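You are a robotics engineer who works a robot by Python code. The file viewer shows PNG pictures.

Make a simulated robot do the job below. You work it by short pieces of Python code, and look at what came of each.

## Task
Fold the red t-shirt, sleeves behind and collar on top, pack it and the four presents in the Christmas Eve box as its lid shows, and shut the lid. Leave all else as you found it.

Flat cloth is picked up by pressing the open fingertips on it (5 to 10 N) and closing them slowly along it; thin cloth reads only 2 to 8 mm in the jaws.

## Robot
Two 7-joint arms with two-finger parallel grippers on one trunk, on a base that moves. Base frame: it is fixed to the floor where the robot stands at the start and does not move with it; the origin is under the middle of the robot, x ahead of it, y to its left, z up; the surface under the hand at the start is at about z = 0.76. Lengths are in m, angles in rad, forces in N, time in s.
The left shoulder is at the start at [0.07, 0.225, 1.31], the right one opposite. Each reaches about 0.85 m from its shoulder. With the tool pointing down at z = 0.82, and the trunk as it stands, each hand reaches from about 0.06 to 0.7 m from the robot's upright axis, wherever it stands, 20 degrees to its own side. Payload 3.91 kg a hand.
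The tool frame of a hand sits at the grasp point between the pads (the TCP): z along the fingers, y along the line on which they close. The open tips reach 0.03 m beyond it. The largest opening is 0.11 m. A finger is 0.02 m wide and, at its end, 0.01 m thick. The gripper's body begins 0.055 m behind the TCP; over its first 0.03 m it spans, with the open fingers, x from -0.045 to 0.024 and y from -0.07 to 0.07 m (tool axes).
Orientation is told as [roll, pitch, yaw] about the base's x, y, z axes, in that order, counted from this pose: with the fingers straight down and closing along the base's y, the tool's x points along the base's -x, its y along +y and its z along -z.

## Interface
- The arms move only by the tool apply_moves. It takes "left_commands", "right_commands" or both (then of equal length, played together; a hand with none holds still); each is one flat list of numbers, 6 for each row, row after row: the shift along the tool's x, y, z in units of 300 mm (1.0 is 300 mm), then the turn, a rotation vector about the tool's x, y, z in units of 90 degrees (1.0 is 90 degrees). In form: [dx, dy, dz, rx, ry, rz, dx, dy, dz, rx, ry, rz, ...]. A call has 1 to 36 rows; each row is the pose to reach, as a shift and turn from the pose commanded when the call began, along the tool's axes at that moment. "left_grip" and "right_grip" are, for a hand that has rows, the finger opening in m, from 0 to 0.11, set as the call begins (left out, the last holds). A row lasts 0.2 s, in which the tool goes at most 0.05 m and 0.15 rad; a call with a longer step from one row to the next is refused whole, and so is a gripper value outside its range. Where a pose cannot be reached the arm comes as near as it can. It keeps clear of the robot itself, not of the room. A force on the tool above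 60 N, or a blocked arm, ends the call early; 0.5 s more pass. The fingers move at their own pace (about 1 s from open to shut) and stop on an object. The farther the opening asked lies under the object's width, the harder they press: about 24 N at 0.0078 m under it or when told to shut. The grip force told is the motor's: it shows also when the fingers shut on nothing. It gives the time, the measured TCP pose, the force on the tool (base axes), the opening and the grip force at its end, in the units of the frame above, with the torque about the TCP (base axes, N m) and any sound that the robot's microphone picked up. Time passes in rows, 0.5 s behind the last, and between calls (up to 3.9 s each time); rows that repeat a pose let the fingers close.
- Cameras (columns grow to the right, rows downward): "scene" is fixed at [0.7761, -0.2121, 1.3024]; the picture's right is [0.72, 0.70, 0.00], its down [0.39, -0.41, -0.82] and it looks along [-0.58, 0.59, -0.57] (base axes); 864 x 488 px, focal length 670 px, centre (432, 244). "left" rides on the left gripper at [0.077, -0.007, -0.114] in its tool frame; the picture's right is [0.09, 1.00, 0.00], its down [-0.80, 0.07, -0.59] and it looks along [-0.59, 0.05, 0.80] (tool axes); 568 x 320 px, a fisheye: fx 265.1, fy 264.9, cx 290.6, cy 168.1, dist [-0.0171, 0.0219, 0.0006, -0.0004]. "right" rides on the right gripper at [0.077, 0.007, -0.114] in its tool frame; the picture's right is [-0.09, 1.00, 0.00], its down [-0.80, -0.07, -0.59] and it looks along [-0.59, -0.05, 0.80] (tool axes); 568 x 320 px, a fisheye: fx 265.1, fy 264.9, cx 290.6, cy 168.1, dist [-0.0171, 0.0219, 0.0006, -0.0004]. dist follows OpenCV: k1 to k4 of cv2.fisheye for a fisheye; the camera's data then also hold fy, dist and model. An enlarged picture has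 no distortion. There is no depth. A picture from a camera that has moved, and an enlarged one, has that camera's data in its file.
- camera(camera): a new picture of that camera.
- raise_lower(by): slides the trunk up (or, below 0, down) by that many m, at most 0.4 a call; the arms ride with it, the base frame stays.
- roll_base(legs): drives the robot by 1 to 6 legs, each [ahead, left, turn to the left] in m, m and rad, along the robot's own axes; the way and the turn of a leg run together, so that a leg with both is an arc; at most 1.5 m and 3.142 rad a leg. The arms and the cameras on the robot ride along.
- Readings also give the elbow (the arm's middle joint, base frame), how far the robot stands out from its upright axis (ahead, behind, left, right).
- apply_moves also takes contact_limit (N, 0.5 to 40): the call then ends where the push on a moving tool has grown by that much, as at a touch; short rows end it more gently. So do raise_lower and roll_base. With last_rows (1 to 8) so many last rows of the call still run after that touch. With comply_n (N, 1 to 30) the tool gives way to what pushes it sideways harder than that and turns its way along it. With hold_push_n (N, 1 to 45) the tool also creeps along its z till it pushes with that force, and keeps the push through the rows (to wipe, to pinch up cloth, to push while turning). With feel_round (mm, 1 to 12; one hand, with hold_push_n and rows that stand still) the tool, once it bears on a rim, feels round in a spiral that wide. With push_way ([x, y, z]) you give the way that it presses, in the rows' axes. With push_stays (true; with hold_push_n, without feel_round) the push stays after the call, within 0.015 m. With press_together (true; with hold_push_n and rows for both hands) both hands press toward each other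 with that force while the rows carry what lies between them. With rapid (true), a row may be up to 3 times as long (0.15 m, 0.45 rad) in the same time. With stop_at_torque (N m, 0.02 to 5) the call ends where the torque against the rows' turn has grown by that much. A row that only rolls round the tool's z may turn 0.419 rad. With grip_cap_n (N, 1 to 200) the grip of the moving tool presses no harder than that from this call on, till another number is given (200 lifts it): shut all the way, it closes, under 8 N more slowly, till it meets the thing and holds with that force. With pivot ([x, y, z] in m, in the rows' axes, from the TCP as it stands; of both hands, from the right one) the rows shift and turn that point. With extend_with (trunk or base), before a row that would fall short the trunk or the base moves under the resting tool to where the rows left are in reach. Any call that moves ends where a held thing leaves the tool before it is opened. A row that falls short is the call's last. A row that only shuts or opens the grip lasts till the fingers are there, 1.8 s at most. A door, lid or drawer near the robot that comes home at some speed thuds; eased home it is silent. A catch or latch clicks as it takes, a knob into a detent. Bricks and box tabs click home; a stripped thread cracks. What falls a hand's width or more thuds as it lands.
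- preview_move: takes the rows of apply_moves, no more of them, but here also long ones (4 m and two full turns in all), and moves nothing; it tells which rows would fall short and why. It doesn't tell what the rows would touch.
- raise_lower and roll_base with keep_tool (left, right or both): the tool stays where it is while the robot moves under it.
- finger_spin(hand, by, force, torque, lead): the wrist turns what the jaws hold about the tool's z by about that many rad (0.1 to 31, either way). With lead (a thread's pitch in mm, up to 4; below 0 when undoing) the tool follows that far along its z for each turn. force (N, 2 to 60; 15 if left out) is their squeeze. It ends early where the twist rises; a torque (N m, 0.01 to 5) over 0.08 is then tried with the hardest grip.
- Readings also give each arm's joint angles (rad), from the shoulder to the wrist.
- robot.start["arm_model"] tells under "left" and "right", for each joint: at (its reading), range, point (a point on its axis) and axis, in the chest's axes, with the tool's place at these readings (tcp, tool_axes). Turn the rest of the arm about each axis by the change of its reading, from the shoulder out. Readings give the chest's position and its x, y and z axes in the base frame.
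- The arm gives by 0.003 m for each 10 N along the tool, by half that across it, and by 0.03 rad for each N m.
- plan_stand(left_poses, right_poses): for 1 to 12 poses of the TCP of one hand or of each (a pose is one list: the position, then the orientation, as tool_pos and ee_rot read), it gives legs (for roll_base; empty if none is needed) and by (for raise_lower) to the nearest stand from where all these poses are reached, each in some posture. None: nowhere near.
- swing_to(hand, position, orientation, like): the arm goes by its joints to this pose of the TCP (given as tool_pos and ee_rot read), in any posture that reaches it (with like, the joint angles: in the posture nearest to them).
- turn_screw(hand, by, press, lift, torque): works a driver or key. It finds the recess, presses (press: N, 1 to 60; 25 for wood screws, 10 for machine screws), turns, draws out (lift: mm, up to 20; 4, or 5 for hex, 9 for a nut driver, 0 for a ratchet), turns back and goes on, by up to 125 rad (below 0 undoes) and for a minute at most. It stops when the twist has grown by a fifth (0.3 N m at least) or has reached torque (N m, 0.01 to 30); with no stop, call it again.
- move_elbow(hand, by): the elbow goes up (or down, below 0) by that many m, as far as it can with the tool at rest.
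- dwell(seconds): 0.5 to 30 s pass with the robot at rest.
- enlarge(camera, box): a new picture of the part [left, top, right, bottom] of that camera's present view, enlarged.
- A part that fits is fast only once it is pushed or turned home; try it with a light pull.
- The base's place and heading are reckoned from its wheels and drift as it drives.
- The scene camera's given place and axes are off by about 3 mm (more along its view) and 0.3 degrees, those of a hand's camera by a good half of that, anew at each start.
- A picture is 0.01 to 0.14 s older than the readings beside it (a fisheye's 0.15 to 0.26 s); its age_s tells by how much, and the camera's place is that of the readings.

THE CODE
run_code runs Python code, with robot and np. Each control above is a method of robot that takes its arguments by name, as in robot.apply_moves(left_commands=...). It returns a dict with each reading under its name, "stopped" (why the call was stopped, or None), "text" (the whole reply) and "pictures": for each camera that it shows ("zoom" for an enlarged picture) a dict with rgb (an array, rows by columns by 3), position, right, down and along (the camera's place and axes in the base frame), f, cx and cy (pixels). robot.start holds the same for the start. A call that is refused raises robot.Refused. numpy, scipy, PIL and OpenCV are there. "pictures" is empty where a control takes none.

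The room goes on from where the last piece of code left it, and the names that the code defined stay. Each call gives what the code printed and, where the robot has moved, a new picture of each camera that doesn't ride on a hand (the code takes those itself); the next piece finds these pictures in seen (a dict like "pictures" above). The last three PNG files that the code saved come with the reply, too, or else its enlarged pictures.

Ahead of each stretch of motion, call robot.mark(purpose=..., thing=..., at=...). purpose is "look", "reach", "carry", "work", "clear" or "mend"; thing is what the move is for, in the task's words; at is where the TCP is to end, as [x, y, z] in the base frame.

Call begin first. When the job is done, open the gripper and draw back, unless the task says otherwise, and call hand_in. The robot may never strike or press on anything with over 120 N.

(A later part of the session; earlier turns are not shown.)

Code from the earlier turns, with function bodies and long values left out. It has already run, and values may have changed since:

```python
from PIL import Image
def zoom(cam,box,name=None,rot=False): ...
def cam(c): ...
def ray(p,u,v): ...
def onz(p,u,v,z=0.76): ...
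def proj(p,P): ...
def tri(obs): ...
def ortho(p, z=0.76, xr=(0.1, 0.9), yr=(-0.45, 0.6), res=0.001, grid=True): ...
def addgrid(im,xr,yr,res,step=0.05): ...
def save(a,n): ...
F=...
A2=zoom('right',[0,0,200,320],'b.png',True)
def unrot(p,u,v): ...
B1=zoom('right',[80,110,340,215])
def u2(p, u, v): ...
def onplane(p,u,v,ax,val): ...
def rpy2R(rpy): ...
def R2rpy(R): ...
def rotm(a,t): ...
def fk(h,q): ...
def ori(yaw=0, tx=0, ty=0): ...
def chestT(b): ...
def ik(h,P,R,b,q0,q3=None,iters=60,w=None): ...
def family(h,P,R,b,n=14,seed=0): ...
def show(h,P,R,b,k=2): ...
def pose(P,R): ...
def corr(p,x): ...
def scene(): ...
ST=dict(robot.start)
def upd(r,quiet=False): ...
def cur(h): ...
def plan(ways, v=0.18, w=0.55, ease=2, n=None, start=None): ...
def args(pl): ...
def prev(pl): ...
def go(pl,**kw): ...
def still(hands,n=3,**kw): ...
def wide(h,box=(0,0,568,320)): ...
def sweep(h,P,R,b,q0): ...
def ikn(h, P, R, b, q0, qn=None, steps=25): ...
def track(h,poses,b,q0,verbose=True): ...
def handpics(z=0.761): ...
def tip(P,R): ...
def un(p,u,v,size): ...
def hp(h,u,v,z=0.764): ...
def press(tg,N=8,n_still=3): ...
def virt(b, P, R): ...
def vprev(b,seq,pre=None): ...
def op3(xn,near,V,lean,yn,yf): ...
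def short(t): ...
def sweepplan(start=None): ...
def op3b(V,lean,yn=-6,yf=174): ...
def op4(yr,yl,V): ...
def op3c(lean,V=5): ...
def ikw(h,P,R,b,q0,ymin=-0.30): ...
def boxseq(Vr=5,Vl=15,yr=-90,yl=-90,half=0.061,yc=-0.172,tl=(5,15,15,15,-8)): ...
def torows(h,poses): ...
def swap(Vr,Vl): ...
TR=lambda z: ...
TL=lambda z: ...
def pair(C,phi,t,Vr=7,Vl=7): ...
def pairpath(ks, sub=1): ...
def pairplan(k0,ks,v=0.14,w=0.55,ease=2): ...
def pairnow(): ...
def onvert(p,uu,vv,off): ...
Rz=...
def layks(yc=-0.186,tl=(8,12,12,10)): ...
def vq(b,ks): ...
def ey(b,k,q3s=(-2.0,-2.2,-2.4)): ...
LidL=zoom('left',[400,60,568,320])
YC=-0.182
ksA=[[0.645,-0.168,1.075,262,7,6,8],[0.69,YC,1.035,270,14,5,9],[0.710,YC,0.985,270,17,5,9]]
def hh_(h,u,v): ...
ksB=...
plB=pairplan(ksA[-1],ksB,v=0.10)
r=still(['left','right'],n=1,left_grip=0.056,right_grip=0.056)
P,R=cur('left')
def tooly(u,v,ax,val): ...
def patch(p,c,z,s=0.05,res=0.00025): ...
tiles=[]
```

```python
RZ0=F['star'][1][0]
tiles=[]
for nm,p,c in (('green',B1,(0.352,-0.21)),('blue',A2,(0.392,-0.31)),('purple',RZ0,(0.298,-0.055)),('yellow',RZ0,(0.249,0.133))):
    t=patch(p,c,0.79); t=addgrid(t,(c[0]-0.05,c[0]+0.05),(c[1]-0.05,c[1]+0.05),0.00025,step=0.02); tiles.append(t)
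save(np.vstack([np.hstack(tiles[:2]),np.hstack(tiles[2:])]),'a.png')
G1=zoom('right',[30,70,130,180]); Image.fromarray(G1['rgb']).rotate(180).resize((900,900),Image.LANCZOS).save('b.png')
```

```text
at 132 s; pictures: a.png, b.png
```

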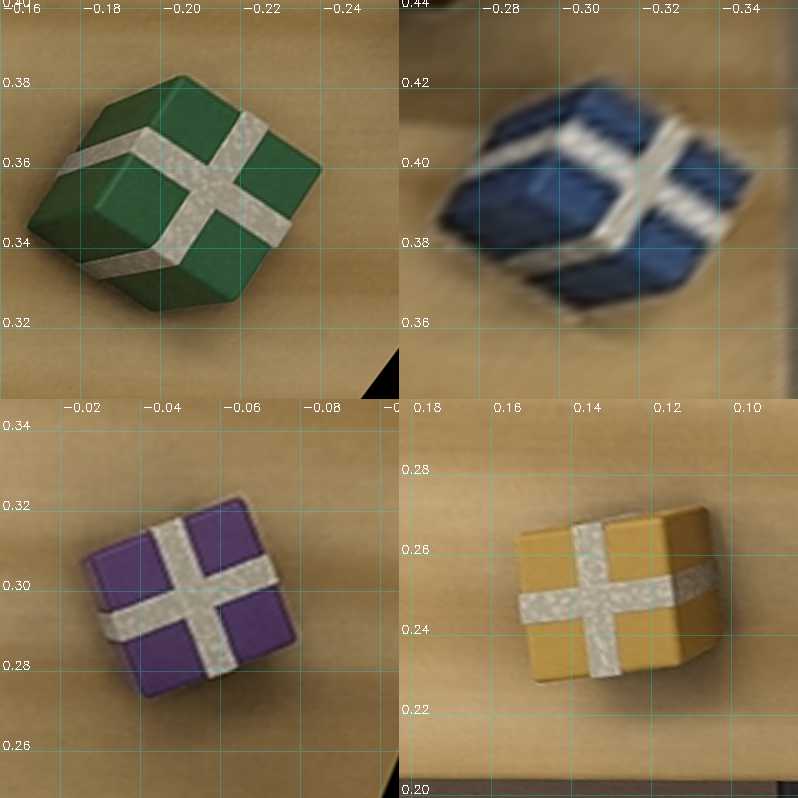

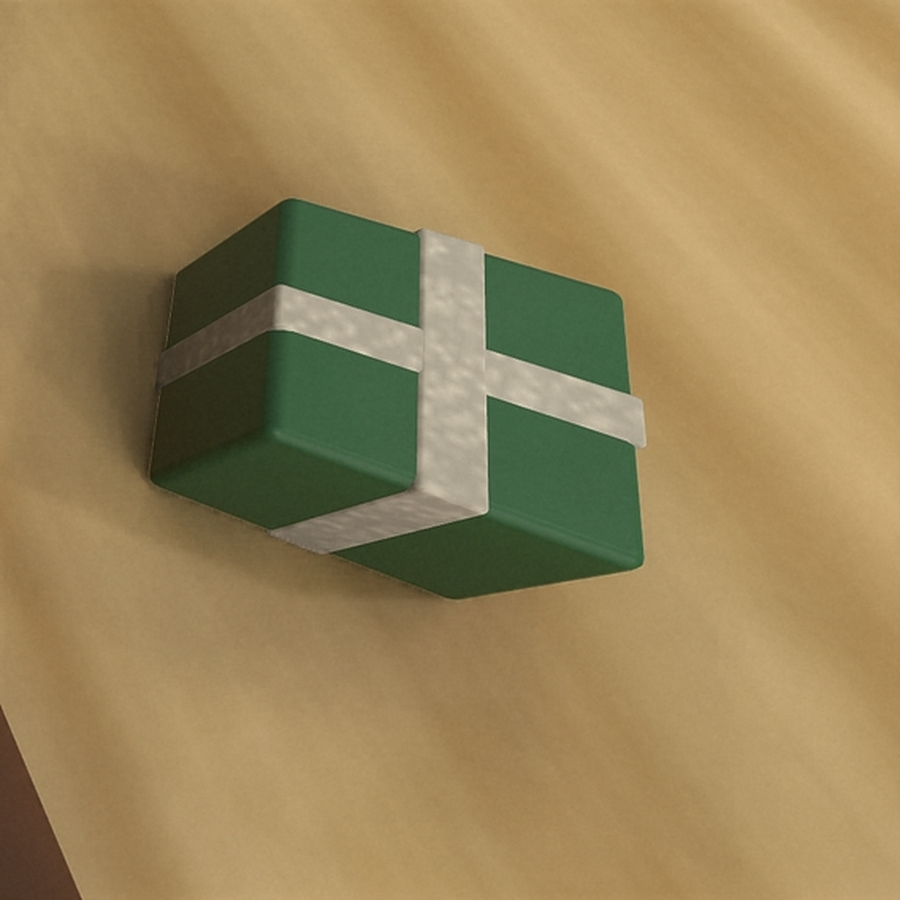

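```python
print('top right',onplane(*un(LidL,305,603,1000),1,-0.300),'bottom right',onplane(*un(LidL,563,803,1000),1,-0.300))
h0=np.array([0.7605,0,0.8346]); dl=np.array([0.0646,0,0.2944]); dl/=np.linalg.norm(dl); nl=np.array([dl[2],0,-dl[0]])
def onlid(o,off=0):
    o,d=ray(*o); X=o+d*((h0+nl*off-o)@nl)/(d@nl); return np.round([X[1],(X-h0)@dl],4)
for n,(a,b_) in dict(topright=(305,603),tabRbase=(187,720),tabRtip=(105,688),tabLbase=(50,861),tabLtip=(0,775),cardTR=(344,643)).items(): print(n,onlid(un(LidL,a,b_,1000)),onlid(un(LidL,a,b_,1000),0.003))
T1=zoom('right',[440,130,568,320]); Image.fromarray(T1['rgb']).rotate(180).resize((1000,1000),Image.LANCZOS).save('a.png')
T2=zoom('left',[440,130,568,320]); Image.fromarray(T2['rgb']).rotate(180).resize((1000,1000),Image.LANCZOS).save('b.png')
```

```text
top right [ 0.8247881  -0.3         1.12648088] bottom right [ 0.75665839 -0.3         0.84781294]
topright [-0.2996  0.299 ] [-0.3046  0.298 ]
tabRbase [-0.1706  0.2999] [-0.1737  0.2989]
tabRtip [-0.1678  0.3213] [-0.1708  0.3206]
tabLbase [-0.0994  0.2997] [-0.1014  0.2987]
tabLtip [-0.1217  0.3198] [-0.124   0.3191]
cardTR [-0.2908  0.2716] [-0.2957  0.2702]
at 132 s; pictures: a.png, b.png
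```

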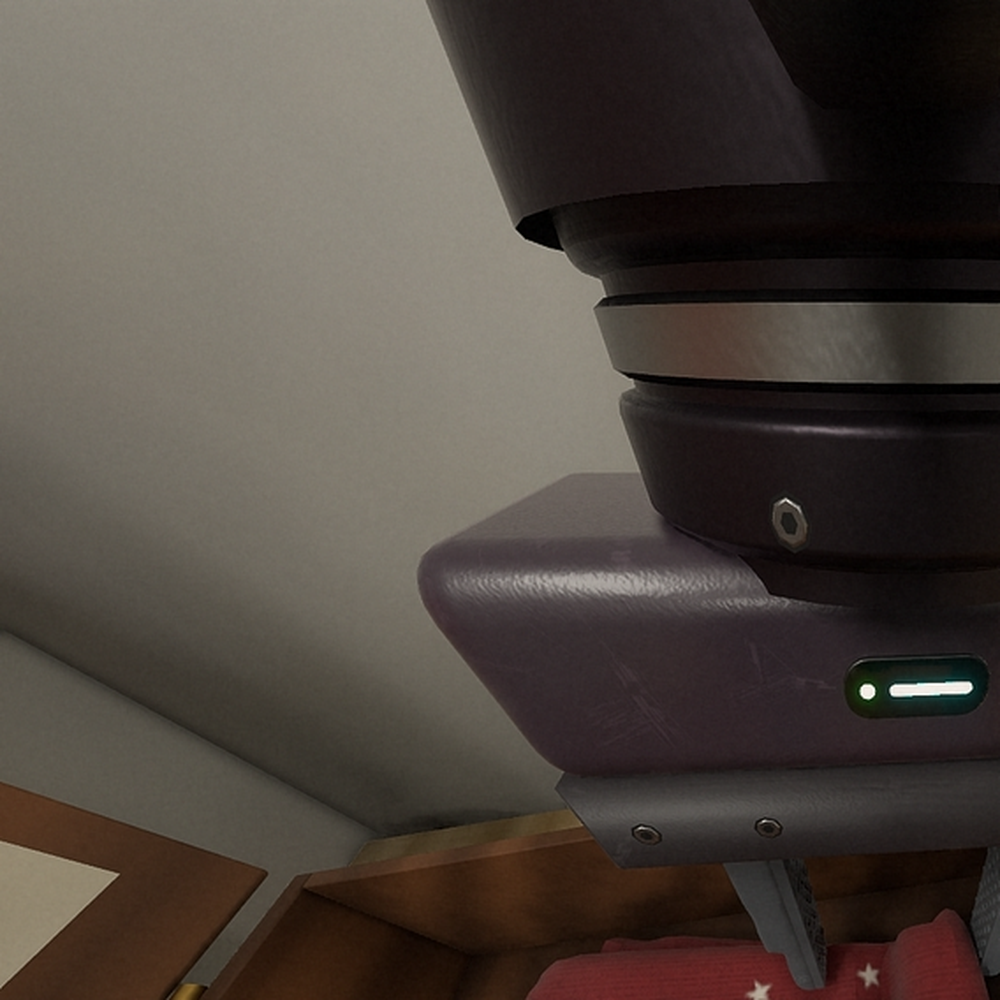

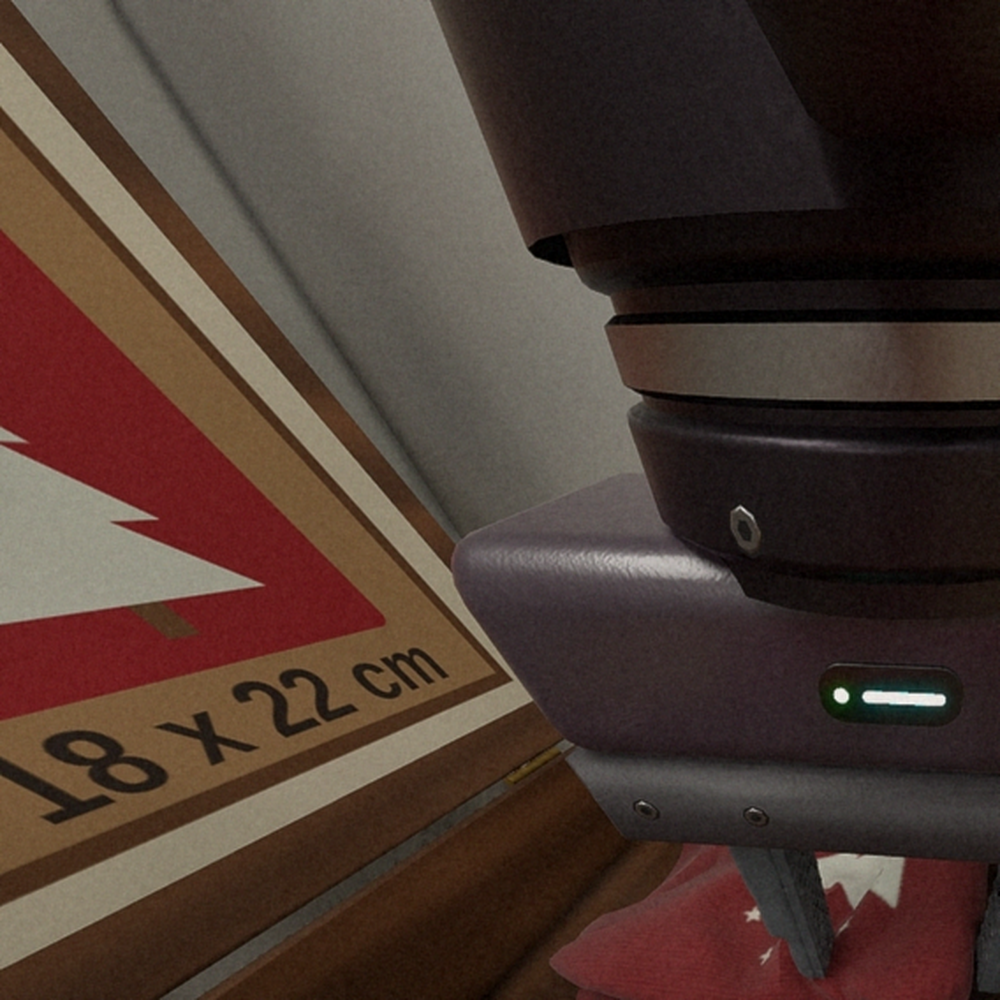

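```python
def gori(ang,L=0,t=0): return rotm([0,0,1],np.radians(ang))@ori(-90,t,-L)
PRES={'green':((0.353,-0.210),-32),'blue':((0.393,-0.318),-30),'purple':((0.2965,-0.050),20.5),'yellow':((0.247,0.136),7)}
SLOT={'green':0.697,'yellow':0.634,'blue':0.571,'purple':0.508}; YS=-0.013
def pseq(nm,L):
    (x,y),a=PRES[nm]
    return [tip([x,y,0.88],gori(a,L)),tip([x,y,0.768],gori(a,L)),tip([x,y,0.87],gori(a,L)),tip([SLOT[nm],YS,0.87],gori(0,L)),tip([SLOT[nm],YS,0.778],gori(0,L)),tip([SLOT[nm],YS,0.87],gori(0,L))]
def test(b,names,L,park):
    ls=[p for n in names for p in pseq(n,L)]
    seq={'left':ls,'right':[park]*len(ls)}
    pre={'left':[(cur('left')[0]+[0,0,0.12],cur('left')[1])]*2,'right':[(cur('right')[0]+[0,0,0.12],cur('right')[1]),virt(b,*park)]}
    return short(vprev(b,seq,pre))
park=tip([0.56,-0.29,1.17],ori(-120,10,0))
for b in [(0.109,0.116,-43,0.04),(0.109,0.116,-50,0.04),(0.109,0.116,-50,0.0),(0.08,0.06,-40,0.04),(0.06,0.04,-35,0.02),(0.04,0.04,-40,0.0),(0.10,0.02,-35,0.04)]:
    print(b,test(b,['green','blue','purple','yellow'],0,park))
```

```text
Traceback (most recent call last):
  File "code73", line 15, in <module>
    print(b,test(b,['green','blue','purple','yellow'],0,park))
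            ~~~~^^^^^^^^^^^^^^^^^^^^^^^^^^^^^^^^^^^^^^^^^^^^^
  File "code73", line 12, in test
    return short(vprev(b,seq,pre))
                 ~~~~~^^^^^^^^^^^
  File "code34", line 9, in vprev
    return robot.preview_move(**args(pl))['text']
           ~~~~~~~~~~~~~~~~~~^^^^^^^^^^^^
Refused: row 24 goes too far
at 132 s; pictures: scene
```

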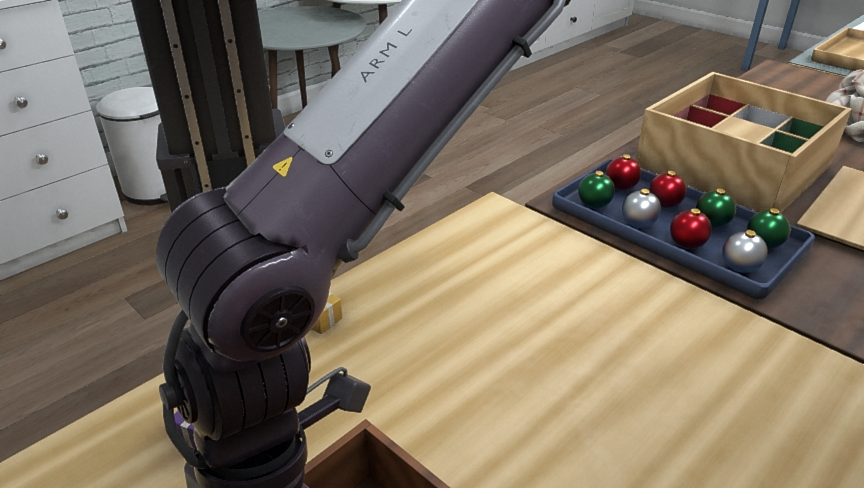

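```python
for b in [(0.109,0.116,-43,0.04),(0.109,0.116,-50,0.0),(0.08,0.06,-40,0.04),(0.06,0.04,-35,0.02),(0.04,0.04,-40,0.0),(0.10,0.02,-35,0.04),(0.02,0.06,-45,0.0)]:
    print(b)
    for n in ['green','blue','purple','yellow']: print('   ',n,test(b,[n],0,park))
```

```text
(0.109, 0.116, -43, 0.04)
    green OK
    blue left: row 3, 4, 5 (row 3: the arm would meet the robot's body; by 0.013 m and 0.035
    purple OK
    yellow left: row 3, 4, 5 (row 3: the arm would meet the robot's body; by 0.083 m and 0.087
(0.109, 0.116, -50, 0.0)
    green OK
    blue left: row 4 (row 4: the arm would meet the robot's body; by 0.005 m and 0.0
    purple OK
    yellow left: row 3, 4, 5, 6 (row 3: the arm would meet the robot's body; by 0.111 m and 0.14
(0.08, 0.06, -40, 0.04)
    green OK
    blue left: row 4, 5 (row 4: the arm would meet the robot's body; by 0.045 m and 0.0
    purple OK
    yellow left: row 3 (row 3: the arm would meet the robot's body; by 0.079 m and 0.07
(0.06, 0.04, -35, 0.02)
    green OK
    blue left: row 4, 5 (row 4: the arm would meet the robot's body; by 0.047 m and 0.0
    purple OK
    yellow left: row 3 (row 3: the arm would meet the robot's body; by 0.058 m and 0.035
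(0.04, 0.04, -40, 0.0)
    green OK
    blue OK
    purple OK
    yellow left: row 3, 5 (row 3: joint 4, 5 at its end (1 is at the shoulder); by 0.069 m and 0.052
(0.1, 0.02, -35, 0.04)
    green right: row 2, 3 (row 2: the arm would meet the other arm; by 0.062 m and 0.087
    blue left: row 4 (row 4: the arm would meet the robot's body; by 0.025 m and 0.0 | right: row 2, 3 (row 2: the arm would meet the other arm; by 0.062 m and 0.087
    purple right: row 2 (row 2: the arm would meet the other arm; by 0.062 m and 0.087
    yellow left: row 3 (row 3: the arm would meet the robot's body; by 0.111 m and 0.07 | right: row 2 (row 2: the arm would meet the other arm; by 0.062 m and 0.087
(0.02, 0.06, -45, 0.0)
    green right: row 2, 3, 4, 5, 6, 7, 8 (row 2: the arm would meet the robot's body; by 0.049 m and 0.035
    blue right: row 2, 3, 4, 5, 6, 7, 8 (row 2: the arm would meet the robot's body; by 0.049 m and 0.035
    purple right: row 2, 3, 4, 5, 6, 7, 8 (row 2: the arm would meet the robot's body; by 0.049 m and 0.035
    yellow left: row 3, 5 (row 3: joint 4, 5 at its end (1 is at the shoulder); by 0.065 m and 0.07 | right: row 2, 3, 4, 5, 6, 7, 8 (row 2: the arm would meet the robot's body; by 0.049 m and 0.035
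at 132 s; pictures: scene
```

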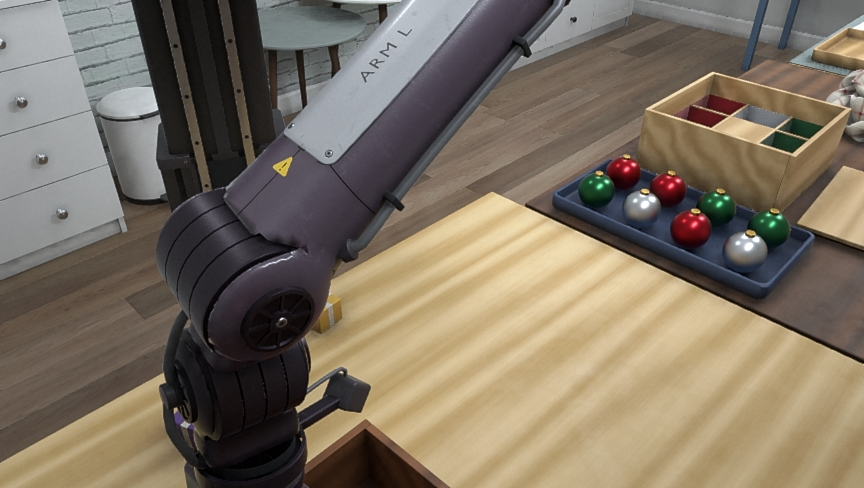

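```python
def pseq(nm,L,a=None,zh=0.85):
    (x,y),a0=PRES[nm]; a=a0 if a is None else a
    return [tip([x,y,zh],gori(a,L)),tip([x,y,0.768],gori(a,L)),tip([x+0.01,y,zh],gori(a,L)),tip([SLOT[nm],YS,0.87],gori(0,L)),tip([SLOT[nm],YS,0.778],gori(0,L))]
def test(b,nm,L,a,park,zh=0.85):
    ls=pseq(nm,L,a,zh); seq={'left':ls,'right':[park]*len(ls)}
    pre={'left':[(cur('left')[0]+[0,0,0.12],cur('left')[1]),virt(b,*tip([0.45,0.0,0.9],gori(0,L)))],'right':[(cur('right')[0]+[0,0,0.12],cur('right')[1]),virt(b,*park)]}
    return short(vprev(b,seq,pre))
park=tip([0.55,-0.29,1.17],ori(-120,10,0))
for b in [(0.109,0.116,-42,0.04),(0.109,0.116,-46,0.04),(0.109,0.116,-46,0.08),(0.07,0.10,-44,0.04)]:
    print(b)
    for L in (8,16): print('   blue',L,test(b,'blue',L,None,park,0.86))
    for L,a in ((18,7),(18,-83)): print('   yellow',L,a,test(b,'yellow',L,a,park,0.81))
```

```text
(0.109, 0.116, -42, 0.04)
   blue 8 left: row 4, 5 (row 4: the arm would meet the robot's body; by 0.068 m and 0.0
   blue 16 OK
   yellow 18 7 OK
   yellow 18 -83 OK
(0.109, 0.116, -46, 0.04)
   blue 8 left: row 4 (row 4: the arm would meet the robot's body; by 0.017 m and 0.0
   blue 16 OK
   yellow 18 7 OK
   yellow 18 -83 OK
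(0.109, 0.116, -46, 0.08)
   blue 8 left: row 4, 5 (row 4: the arm would meet the robot's body; by 0.058 m and 0.0
   blue 16 left: row 4 (row 4: the arm would meet the robot's body; by 0.008 m and 0.0
   yellow 18 7 OK
   yellow 18 -83 OK
(0.07, 0.1, -44, 0.04)
   blue 8 left: row 4 (row 4: the arm would meet the robot's body; by 0.009 m and 0.0
   blue 16 OK
   yellow 18 7 OK
   yellow 18 -83 OK
at 132 s; pictures: scene
```

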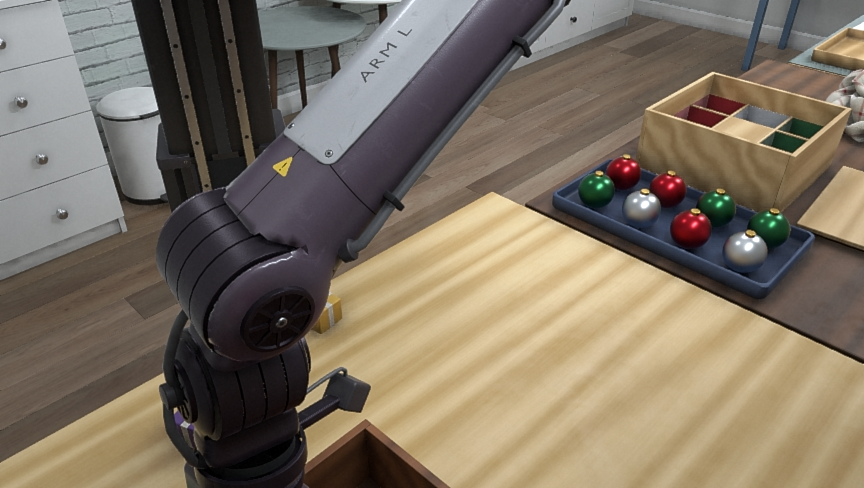

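```python
robot.mark(purpose='clear',thing='red t-shirt',at=[0.55,-0.275,1.2])
ways={'left':[tip([0.517,-0.118,0.835],ori(-90,7,-9)),tip([0.505,-0.11,0.875],ori(-92,4,-11)),tip([0.47,-0.09,0.89],ori(-98,2,-13)),tip([0.44,-0.08,0.885],gori(-12,16))],
'right':[tip([0.517,-0.245,0.835],ori(-90,7,5)),tip([0.53,-0.245,0.89],ori(-92,7,4)),tip([0.60,-0.21,1.04],ori(-98,8,2)),tip([0.638,-0.118,1.17],rotm([0,0,1],np.radians(17))@ori(-120,10,0))]}
pl=plan(ways,v=0.17); r=prev(pl)
if 'every row' in r['text']:
    r=go(pl)
    bx,by,hd=ST['robot x, y, heading']; Rr=rotm([0,0,1],np.radians(-46)-hd); o=np.array([bx,by,0])
    print([(k,(Rr@(np.array(ST[k])-o)+o).round(3)) for k in('right_elbow','right_tool_pos','left_tool_pos')])
    H=handpics()
```

```text
preview rows 15 : every row is in reach
t 136.2 stopped None
  left [0.4414, -0.0713, 0.9132] [0.005, -0.286, -1.78] F [1.2, 1.4, 1.0] open 0.0562 0.1 
      q [1.429, 0.37, -2.049, 1.819, -0.787, -0.291, 1.628] elb [0.57, 0.23, 1.301]
  right [0.6302, -0.1194, 1.1999] [0.155, 0.091, -1.785] F [1.1, -1.5, -0.9] open 0.0562 0.1 
      q [2.039, 0.035, -1.953, 1.203, -1.213, 0.497, -2.199] elb [0.304, -0.234, 1.479]
  >> left joints allow a turn about the tool's z of: [4.887, -1.745]
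  >> right joints allow a turn about the tool's z of: [5.236, -1.396]
[('right_elbow', array([ 0.193, -0.276,  1.479])), ('right_tool_pos', array([ 0.538, -0.262,  1.2  ])), ('left_tool_pos', array([ 0.372, -0.16 ,  0.913]))]
at 136 s; pictures: scene, a.png, b.png
```

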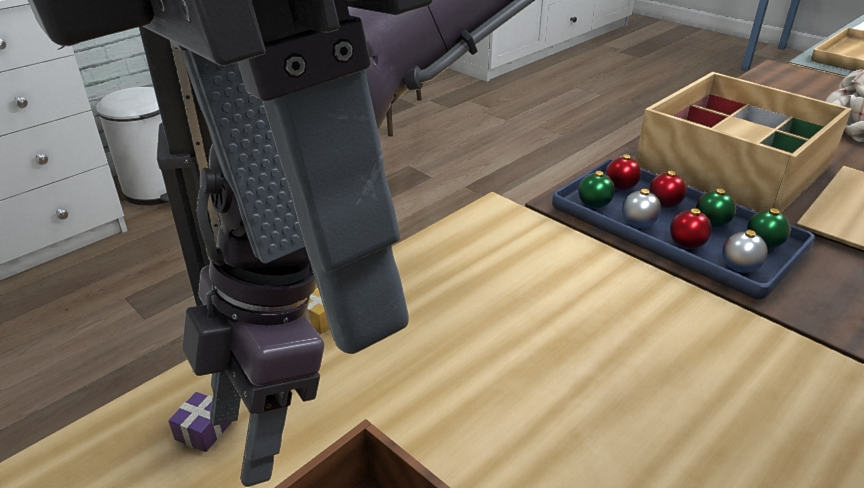

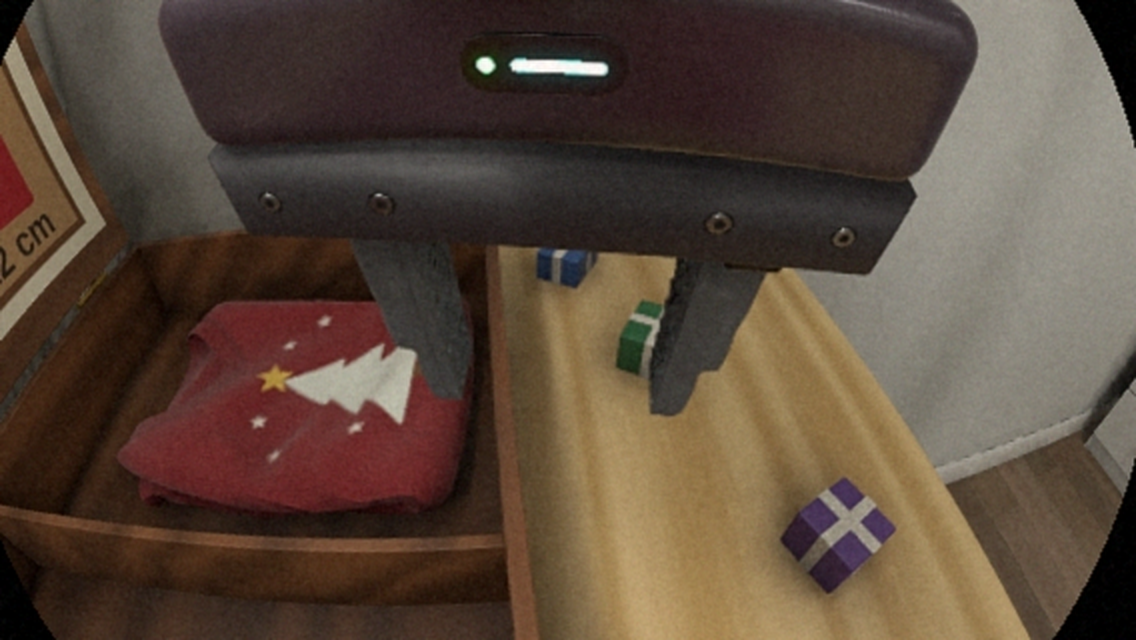

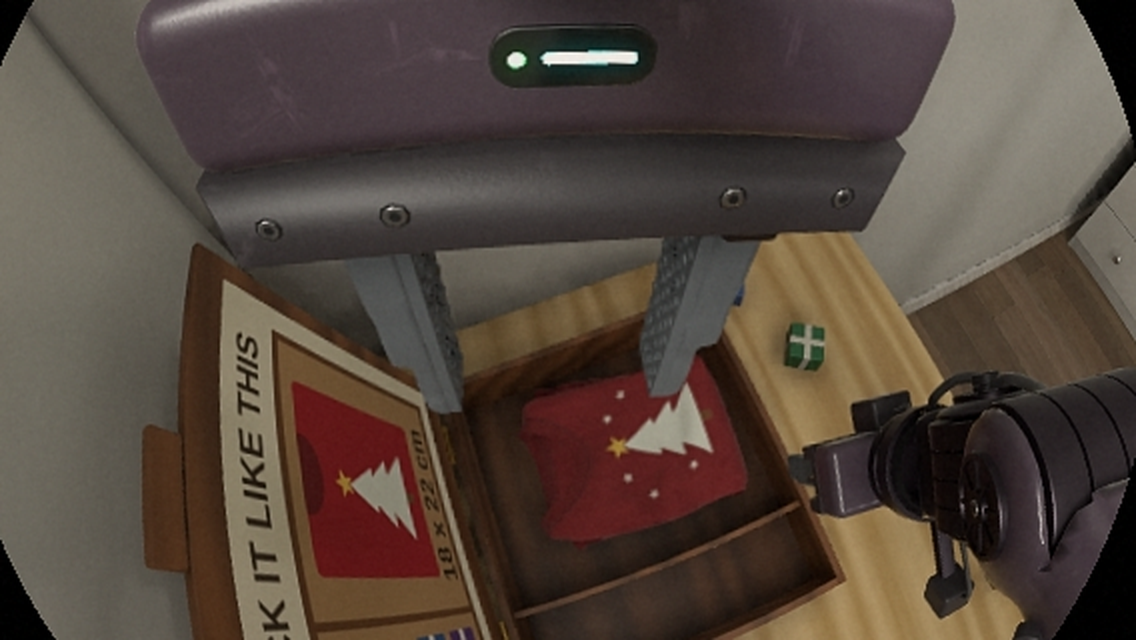

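```python
Q1=zoom('right',[170,20,330,170]); 
save(ortho(Q1,z=0.785,xr=(0.44,0.77),yr=(-0.32,0.0),res=0.0004),'a.png')
Q2=zoom('right',[330,0,520,210]); Image.fromarray(Q2['rgb']).rotate(180).resize((1100,1100),Image.LANCZOS).save('b.png')
Q3=zoom('left',[300,50,520,200]); Image.fromarray(Q3['rgb']).rotate(180).resize((1100,1100),Image.LANCZOS).save('c.png')
print('star',tri([hh_('left',275,379),hh_('right',617,447)]),'tree corner',tri([hh_('left',404,423),hh_('right',712,451)]))
```

```text
star (array([ 0.59979785, -0.19063146,  0.78043148]), [0.0014, 0.0014]) tree corner (array([ 0.51059933, -0.14733784,  0.78581898]), [0.0018, 0.0018])
at 136 s; pictures: a.png, b.png, c.png
```

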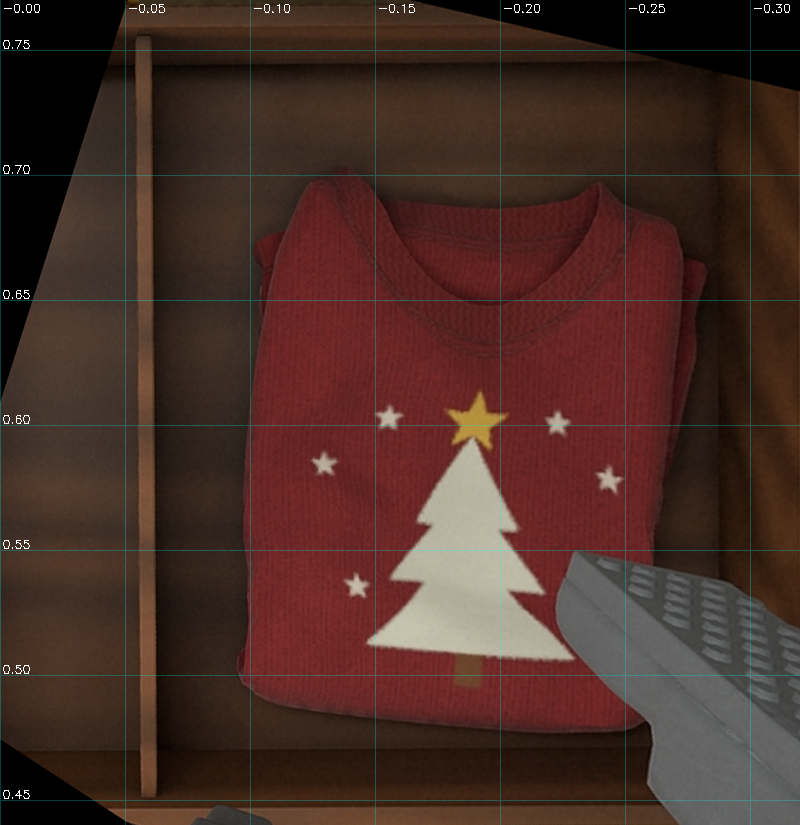

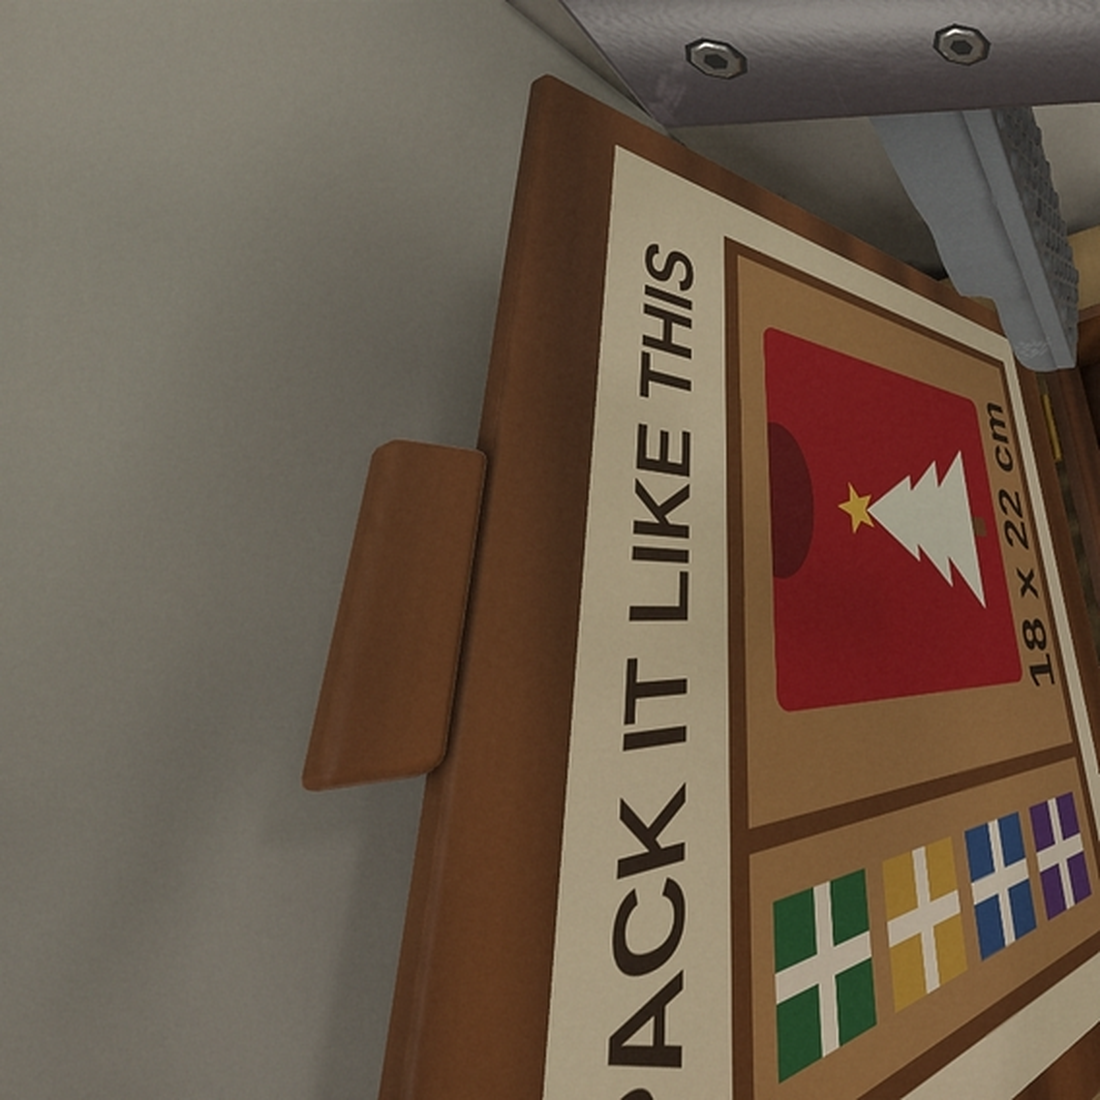

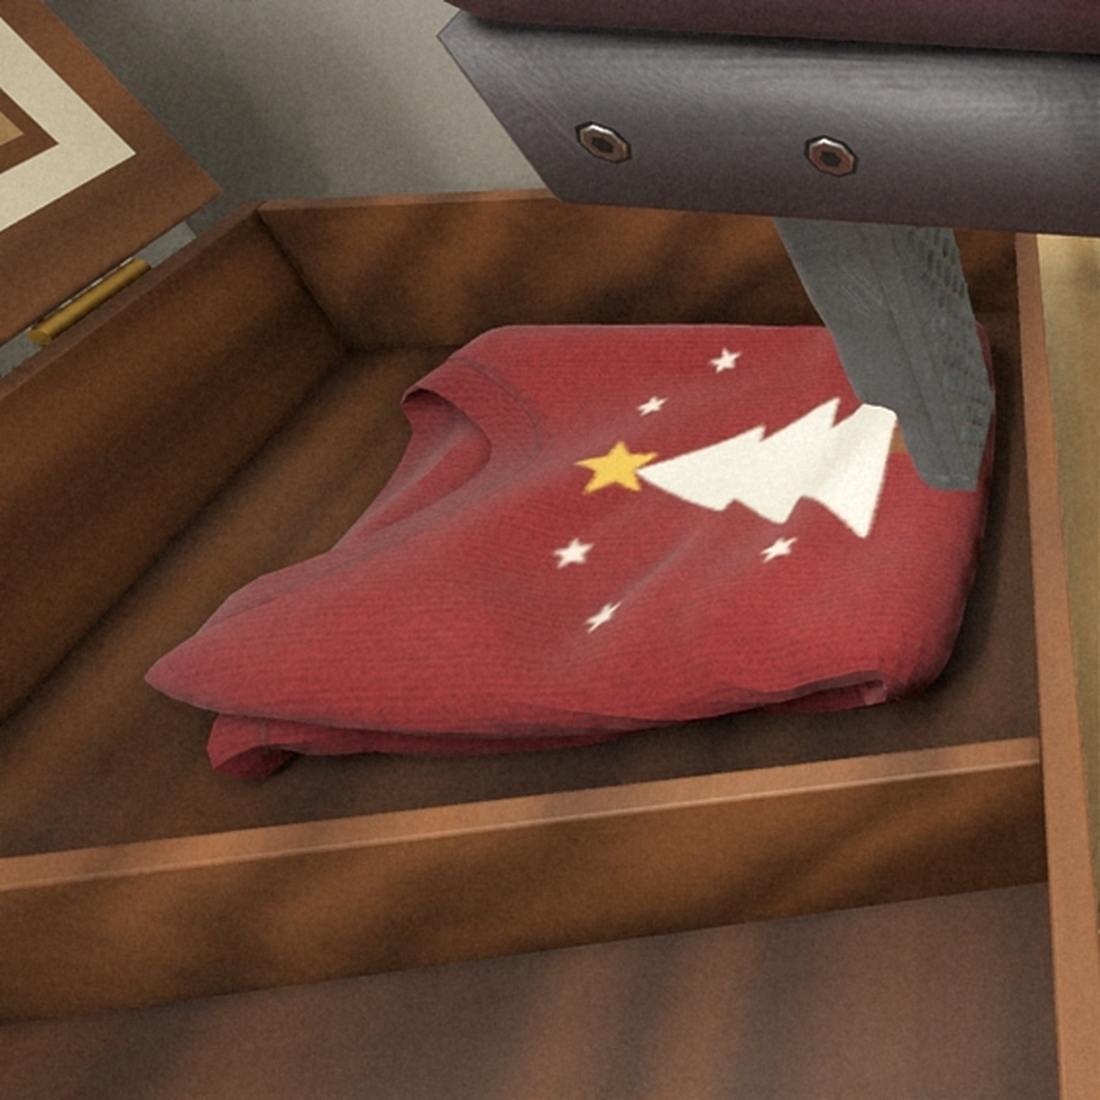

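```python
pts=dict(top=(750,950),green=(826,969),yellow=(923,920),blue=(1000,884),purple=(1061,856),bottom=(1092,845))
s={k:onlid(un(Q2,*v,1100)) for k,v in pts.items()}; print(s)
for k in('green','yellow','blue','purple'): print(k,0.461+0.282*(s[k][1]-s['bottom'][1])/(s['top'][1]-s['bottom'][1]))
robot.mark(purpose='reach',thing='green present',at=[0.357,-0.203,0.797])
r=upd(robot.roll_base(legs=[[0,0,float(np.radians(-46)-ST['robot x, y, heading'][2])]])); print(r['robot x, y, heading'])
H=handpics()
Lw=wide('left',(150,60,420,220))
save(ortho(Lw,z=0.79,xr=(0.25,0.5),yr=(-0.38,-0.1),res=0.0003),'c.png')
```

```text
{'top': array([-0.0479,  0.222 ]), 'green': array([-0.0368,  0.1962]), 'yellow': array([-0.0374,  0.1542]), 'blue': array([-0.0371,  0.1107]), 'purple': array([-0.0367,  0.0671]), 'bottom': array([-0.0354,  0.0412])}
green 0.7027588495575221
yellow 0.63725
blue 0.5694015486725663
purple 0.5013971238938053
t 137.8 stopped None
  left [0.3724, -0.1593, 0.9133] [0.005, -0.286, -2.075] F [-0.4, -0.7, -2.5] open 0.0562 0.0 
      q [1.431, 0.37, -2.049, 1.819, -0.787, -0.29, 1.628] elb [0.582, 0.091, 1.301]
  right [0.5391, -0.2596, 1.1998] [0.155, 0.091, -2.08] F [-0.9, -0.3, -0.2] open 0.0562 0.1 
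      q [2.039, 0.035, -1.953, 1.201, -1.213, 0.497, -2.199] elb [0.193, -0.275, 1.479]
[0.1067, 0.1183, -0.797]
at 138 s; pictures: scene, a.png, b.png, c.png
```

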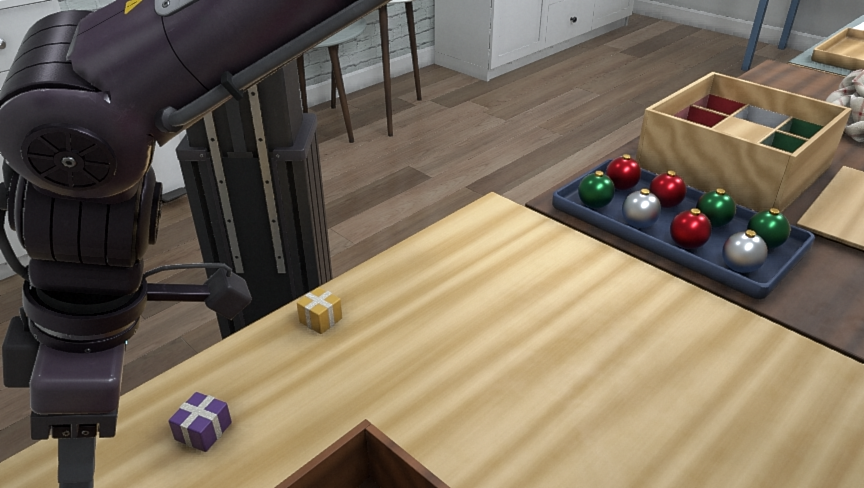

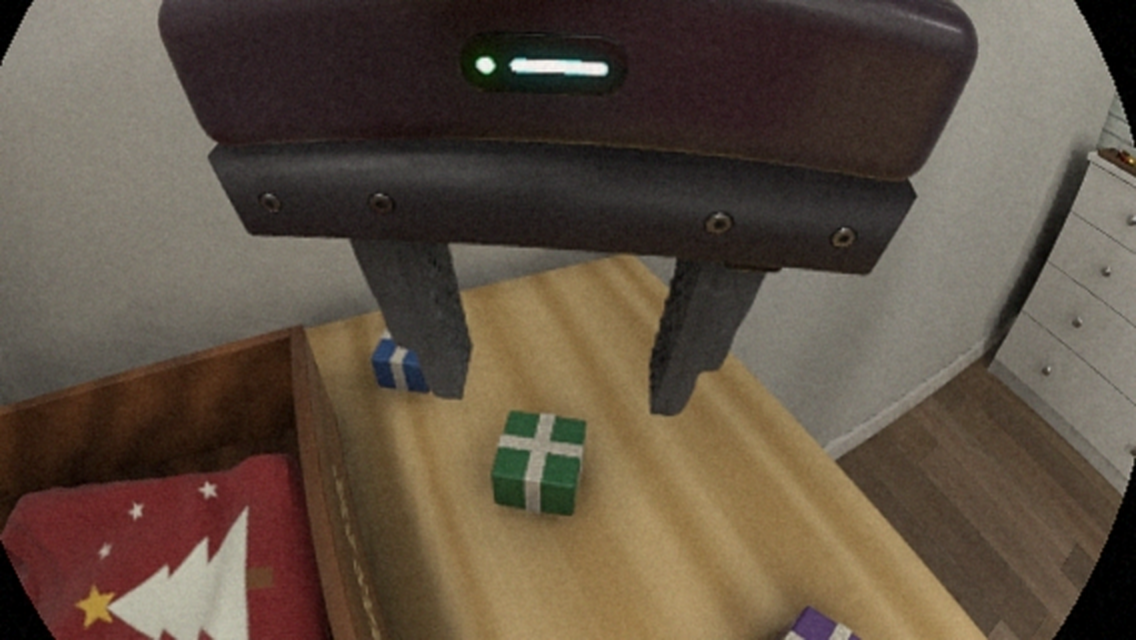

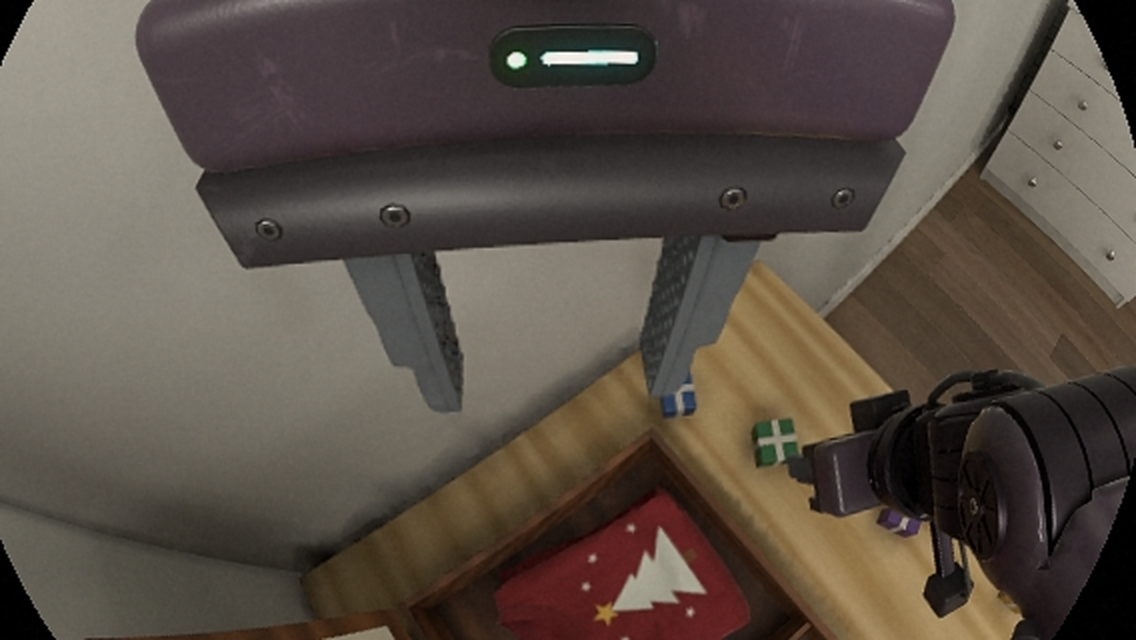

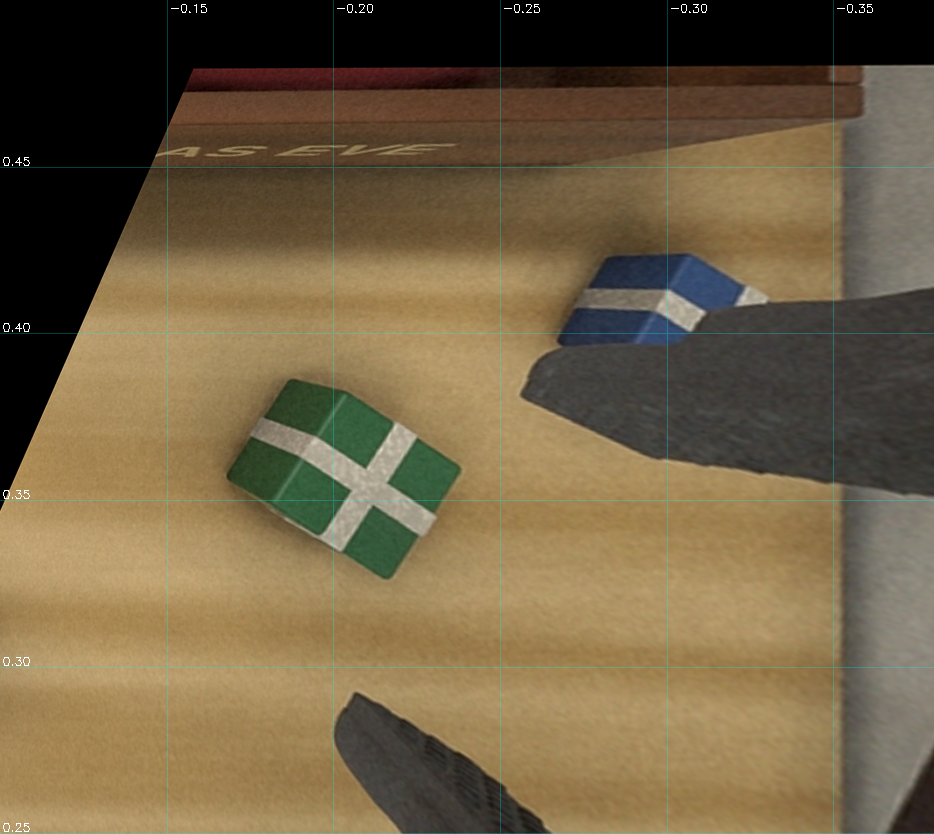

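```python
print('box near right top',hp('left',303,326,0.831),'floor?',tri([un(Q3,345,350,1100),(Q1,)+tuple(proj(Q1,[0.744,-0.292,0.768]))]))
LL=16
def gpose(c,a,z,L=LL,t=0):
    d=rotm([0,0,1],np.radians(a))@np.array([0,1.,0]); return tip(np.array([c[0],c[1],z])-0.0035*d*L/16,gori(a,L,t))
def along(pose,s): return (pose[0]-s*pose[1][:,2],pose[1])
def pick(nm,c,a,pre=(),L=LL,up=0.045):
    g=gpose(c,a,0.7675,L)
    robot.mark(purpose='reach',thing=nm+' present',at=[float(v) for v in g[0]])
    pl=plan({'left':list(pre)+[along(g,up),g]},v=0.15); r=prev(pl)
    if 'every row' not in r['text']: return False
    go(pl,left_grip=0.06)
    if ST['stopped']: return False
    still(['left'],n=1,left_grip=0.0,grip_cap_n=7)
    return 0.034<ST['left_opening']<0.045
def carry(nm,c,a,mid,L=LL,yc=None,zh=0.85):
    s=gpose((SLOT[nm],YS),0,0.776,L)
    robot.mark(purpose='carry',thing=nm+' present',at=[float(v) for v in s[0]])
    pl=plan({'left':list(mid)+[gpose((SLOT[nm]-0.004,YS),0,zh+0.012,L),gpose((SLOT[nm],YS),0,zh-0.012,L)]},v=0.18); r=prev(pl)
    if 'every row' not in r['text']: return False
    go(pl); return True
SLOT={'green':0.697,'yellow':0.635,'blue':0.570,'purple':0.507}
cG=(0.3545,-0.2105)
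ok=pick('green',cG,-30.6); print(ok)
if ok:
    ok=carry('green',cG,-30.6,[gpose((0.357,-0.204),-30,0.82),gpose((0.40,-0.15),-22,0.868),gpose((0.56,-0.04),-5,0.872)])
H=handpics()
Lw=wide('left',(120,0,450,200))
save(ortho(Lw,z=0.831,xr=(0.55,0.80),yr=(-0.12,0.1),res=0.0003),'c.png')
```

```text
box near right top [ 0.455  -0.2978  0.831 ] floor? (array([ 0.74513711, -0.29255779,  0.76512447]), [0.0009, 0.0009])
preview rows 7 : every row is in reach
t 139.6 stopped None
  left [0.356, -0.2068, 0.7967] [-0.002, -0.278, -2.107] F [1.4, 0.6, 1.0] open 0.0605 0.0 
      q [1.182, 0.11, -2.126, 1.311, -0.62, -0.204, 1.429] elb [0.522, 0.044, 1.228]
  right [0.5379, -0.2606, 1.2] [0.155, 0.091, -2.08] F [-0.4, 0.1, -0.5] open 0.0562 0.1 
      q [2.037, 0.035, -1.955, 1.203, -1.211, 0.496, -2.197] elb [0.193, -0.275, 1.48]
  >> left joints allow a turn about the tool's z of: [4.712, -3.665]
t 141.3 stopped None
  left [0.3563, -0.2071, 0.7966] [0.0, -0.279, -2.107] F [1.0, -0.7, 0.0] open 0.0418 5.2 
      q [1.18, 0.112, -2.124, 1.311, -0.618, -0.206, 1.428] elb [0.5219, 0.044, 1.227]
  right [0.5379, -0.2607, 1.2] [0.155, 0.091, -2.08] F [-0.4, 0.0, -0.6] open 0.0562 0.1 
      q [2.037, 0.035, -1.955, 1.203, -1.211, 0.496, -2.197] elb [0.193, -0.275, 1.48]
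  >> left joints allow a turn about the tool's z of: [4.712, -3.665]
True
preview rows 16 : every row is in reach
t 144.9 stopped None
  left [0.6964, -0.0071, 0.8662] [0.002, -0.283, -1.573] F [2.4, 0.1, -1.1] open 0.0418 4.7 
      q [1.4, 0.991, -2.129, 1.468, -0.588, 0.045, 1.292] elb [0.613, 0.273, 1.309]
  right [0.5386, -0.2603, 1.1999] [0.155, 0.091, -2.08] F [0.5, 0.5, -1.4] open 0.0562 0.1 
      q [2.04, 0.038, -1.953, 1.206, -1.213, 0.496, -2.199] elb [0.192, -0.276, 1.48]
  >> left joints allow a turn about the tool's z of: [4.363, -1.92]
at 145 s; pictures: scene, a.png, b.png, c.png
```

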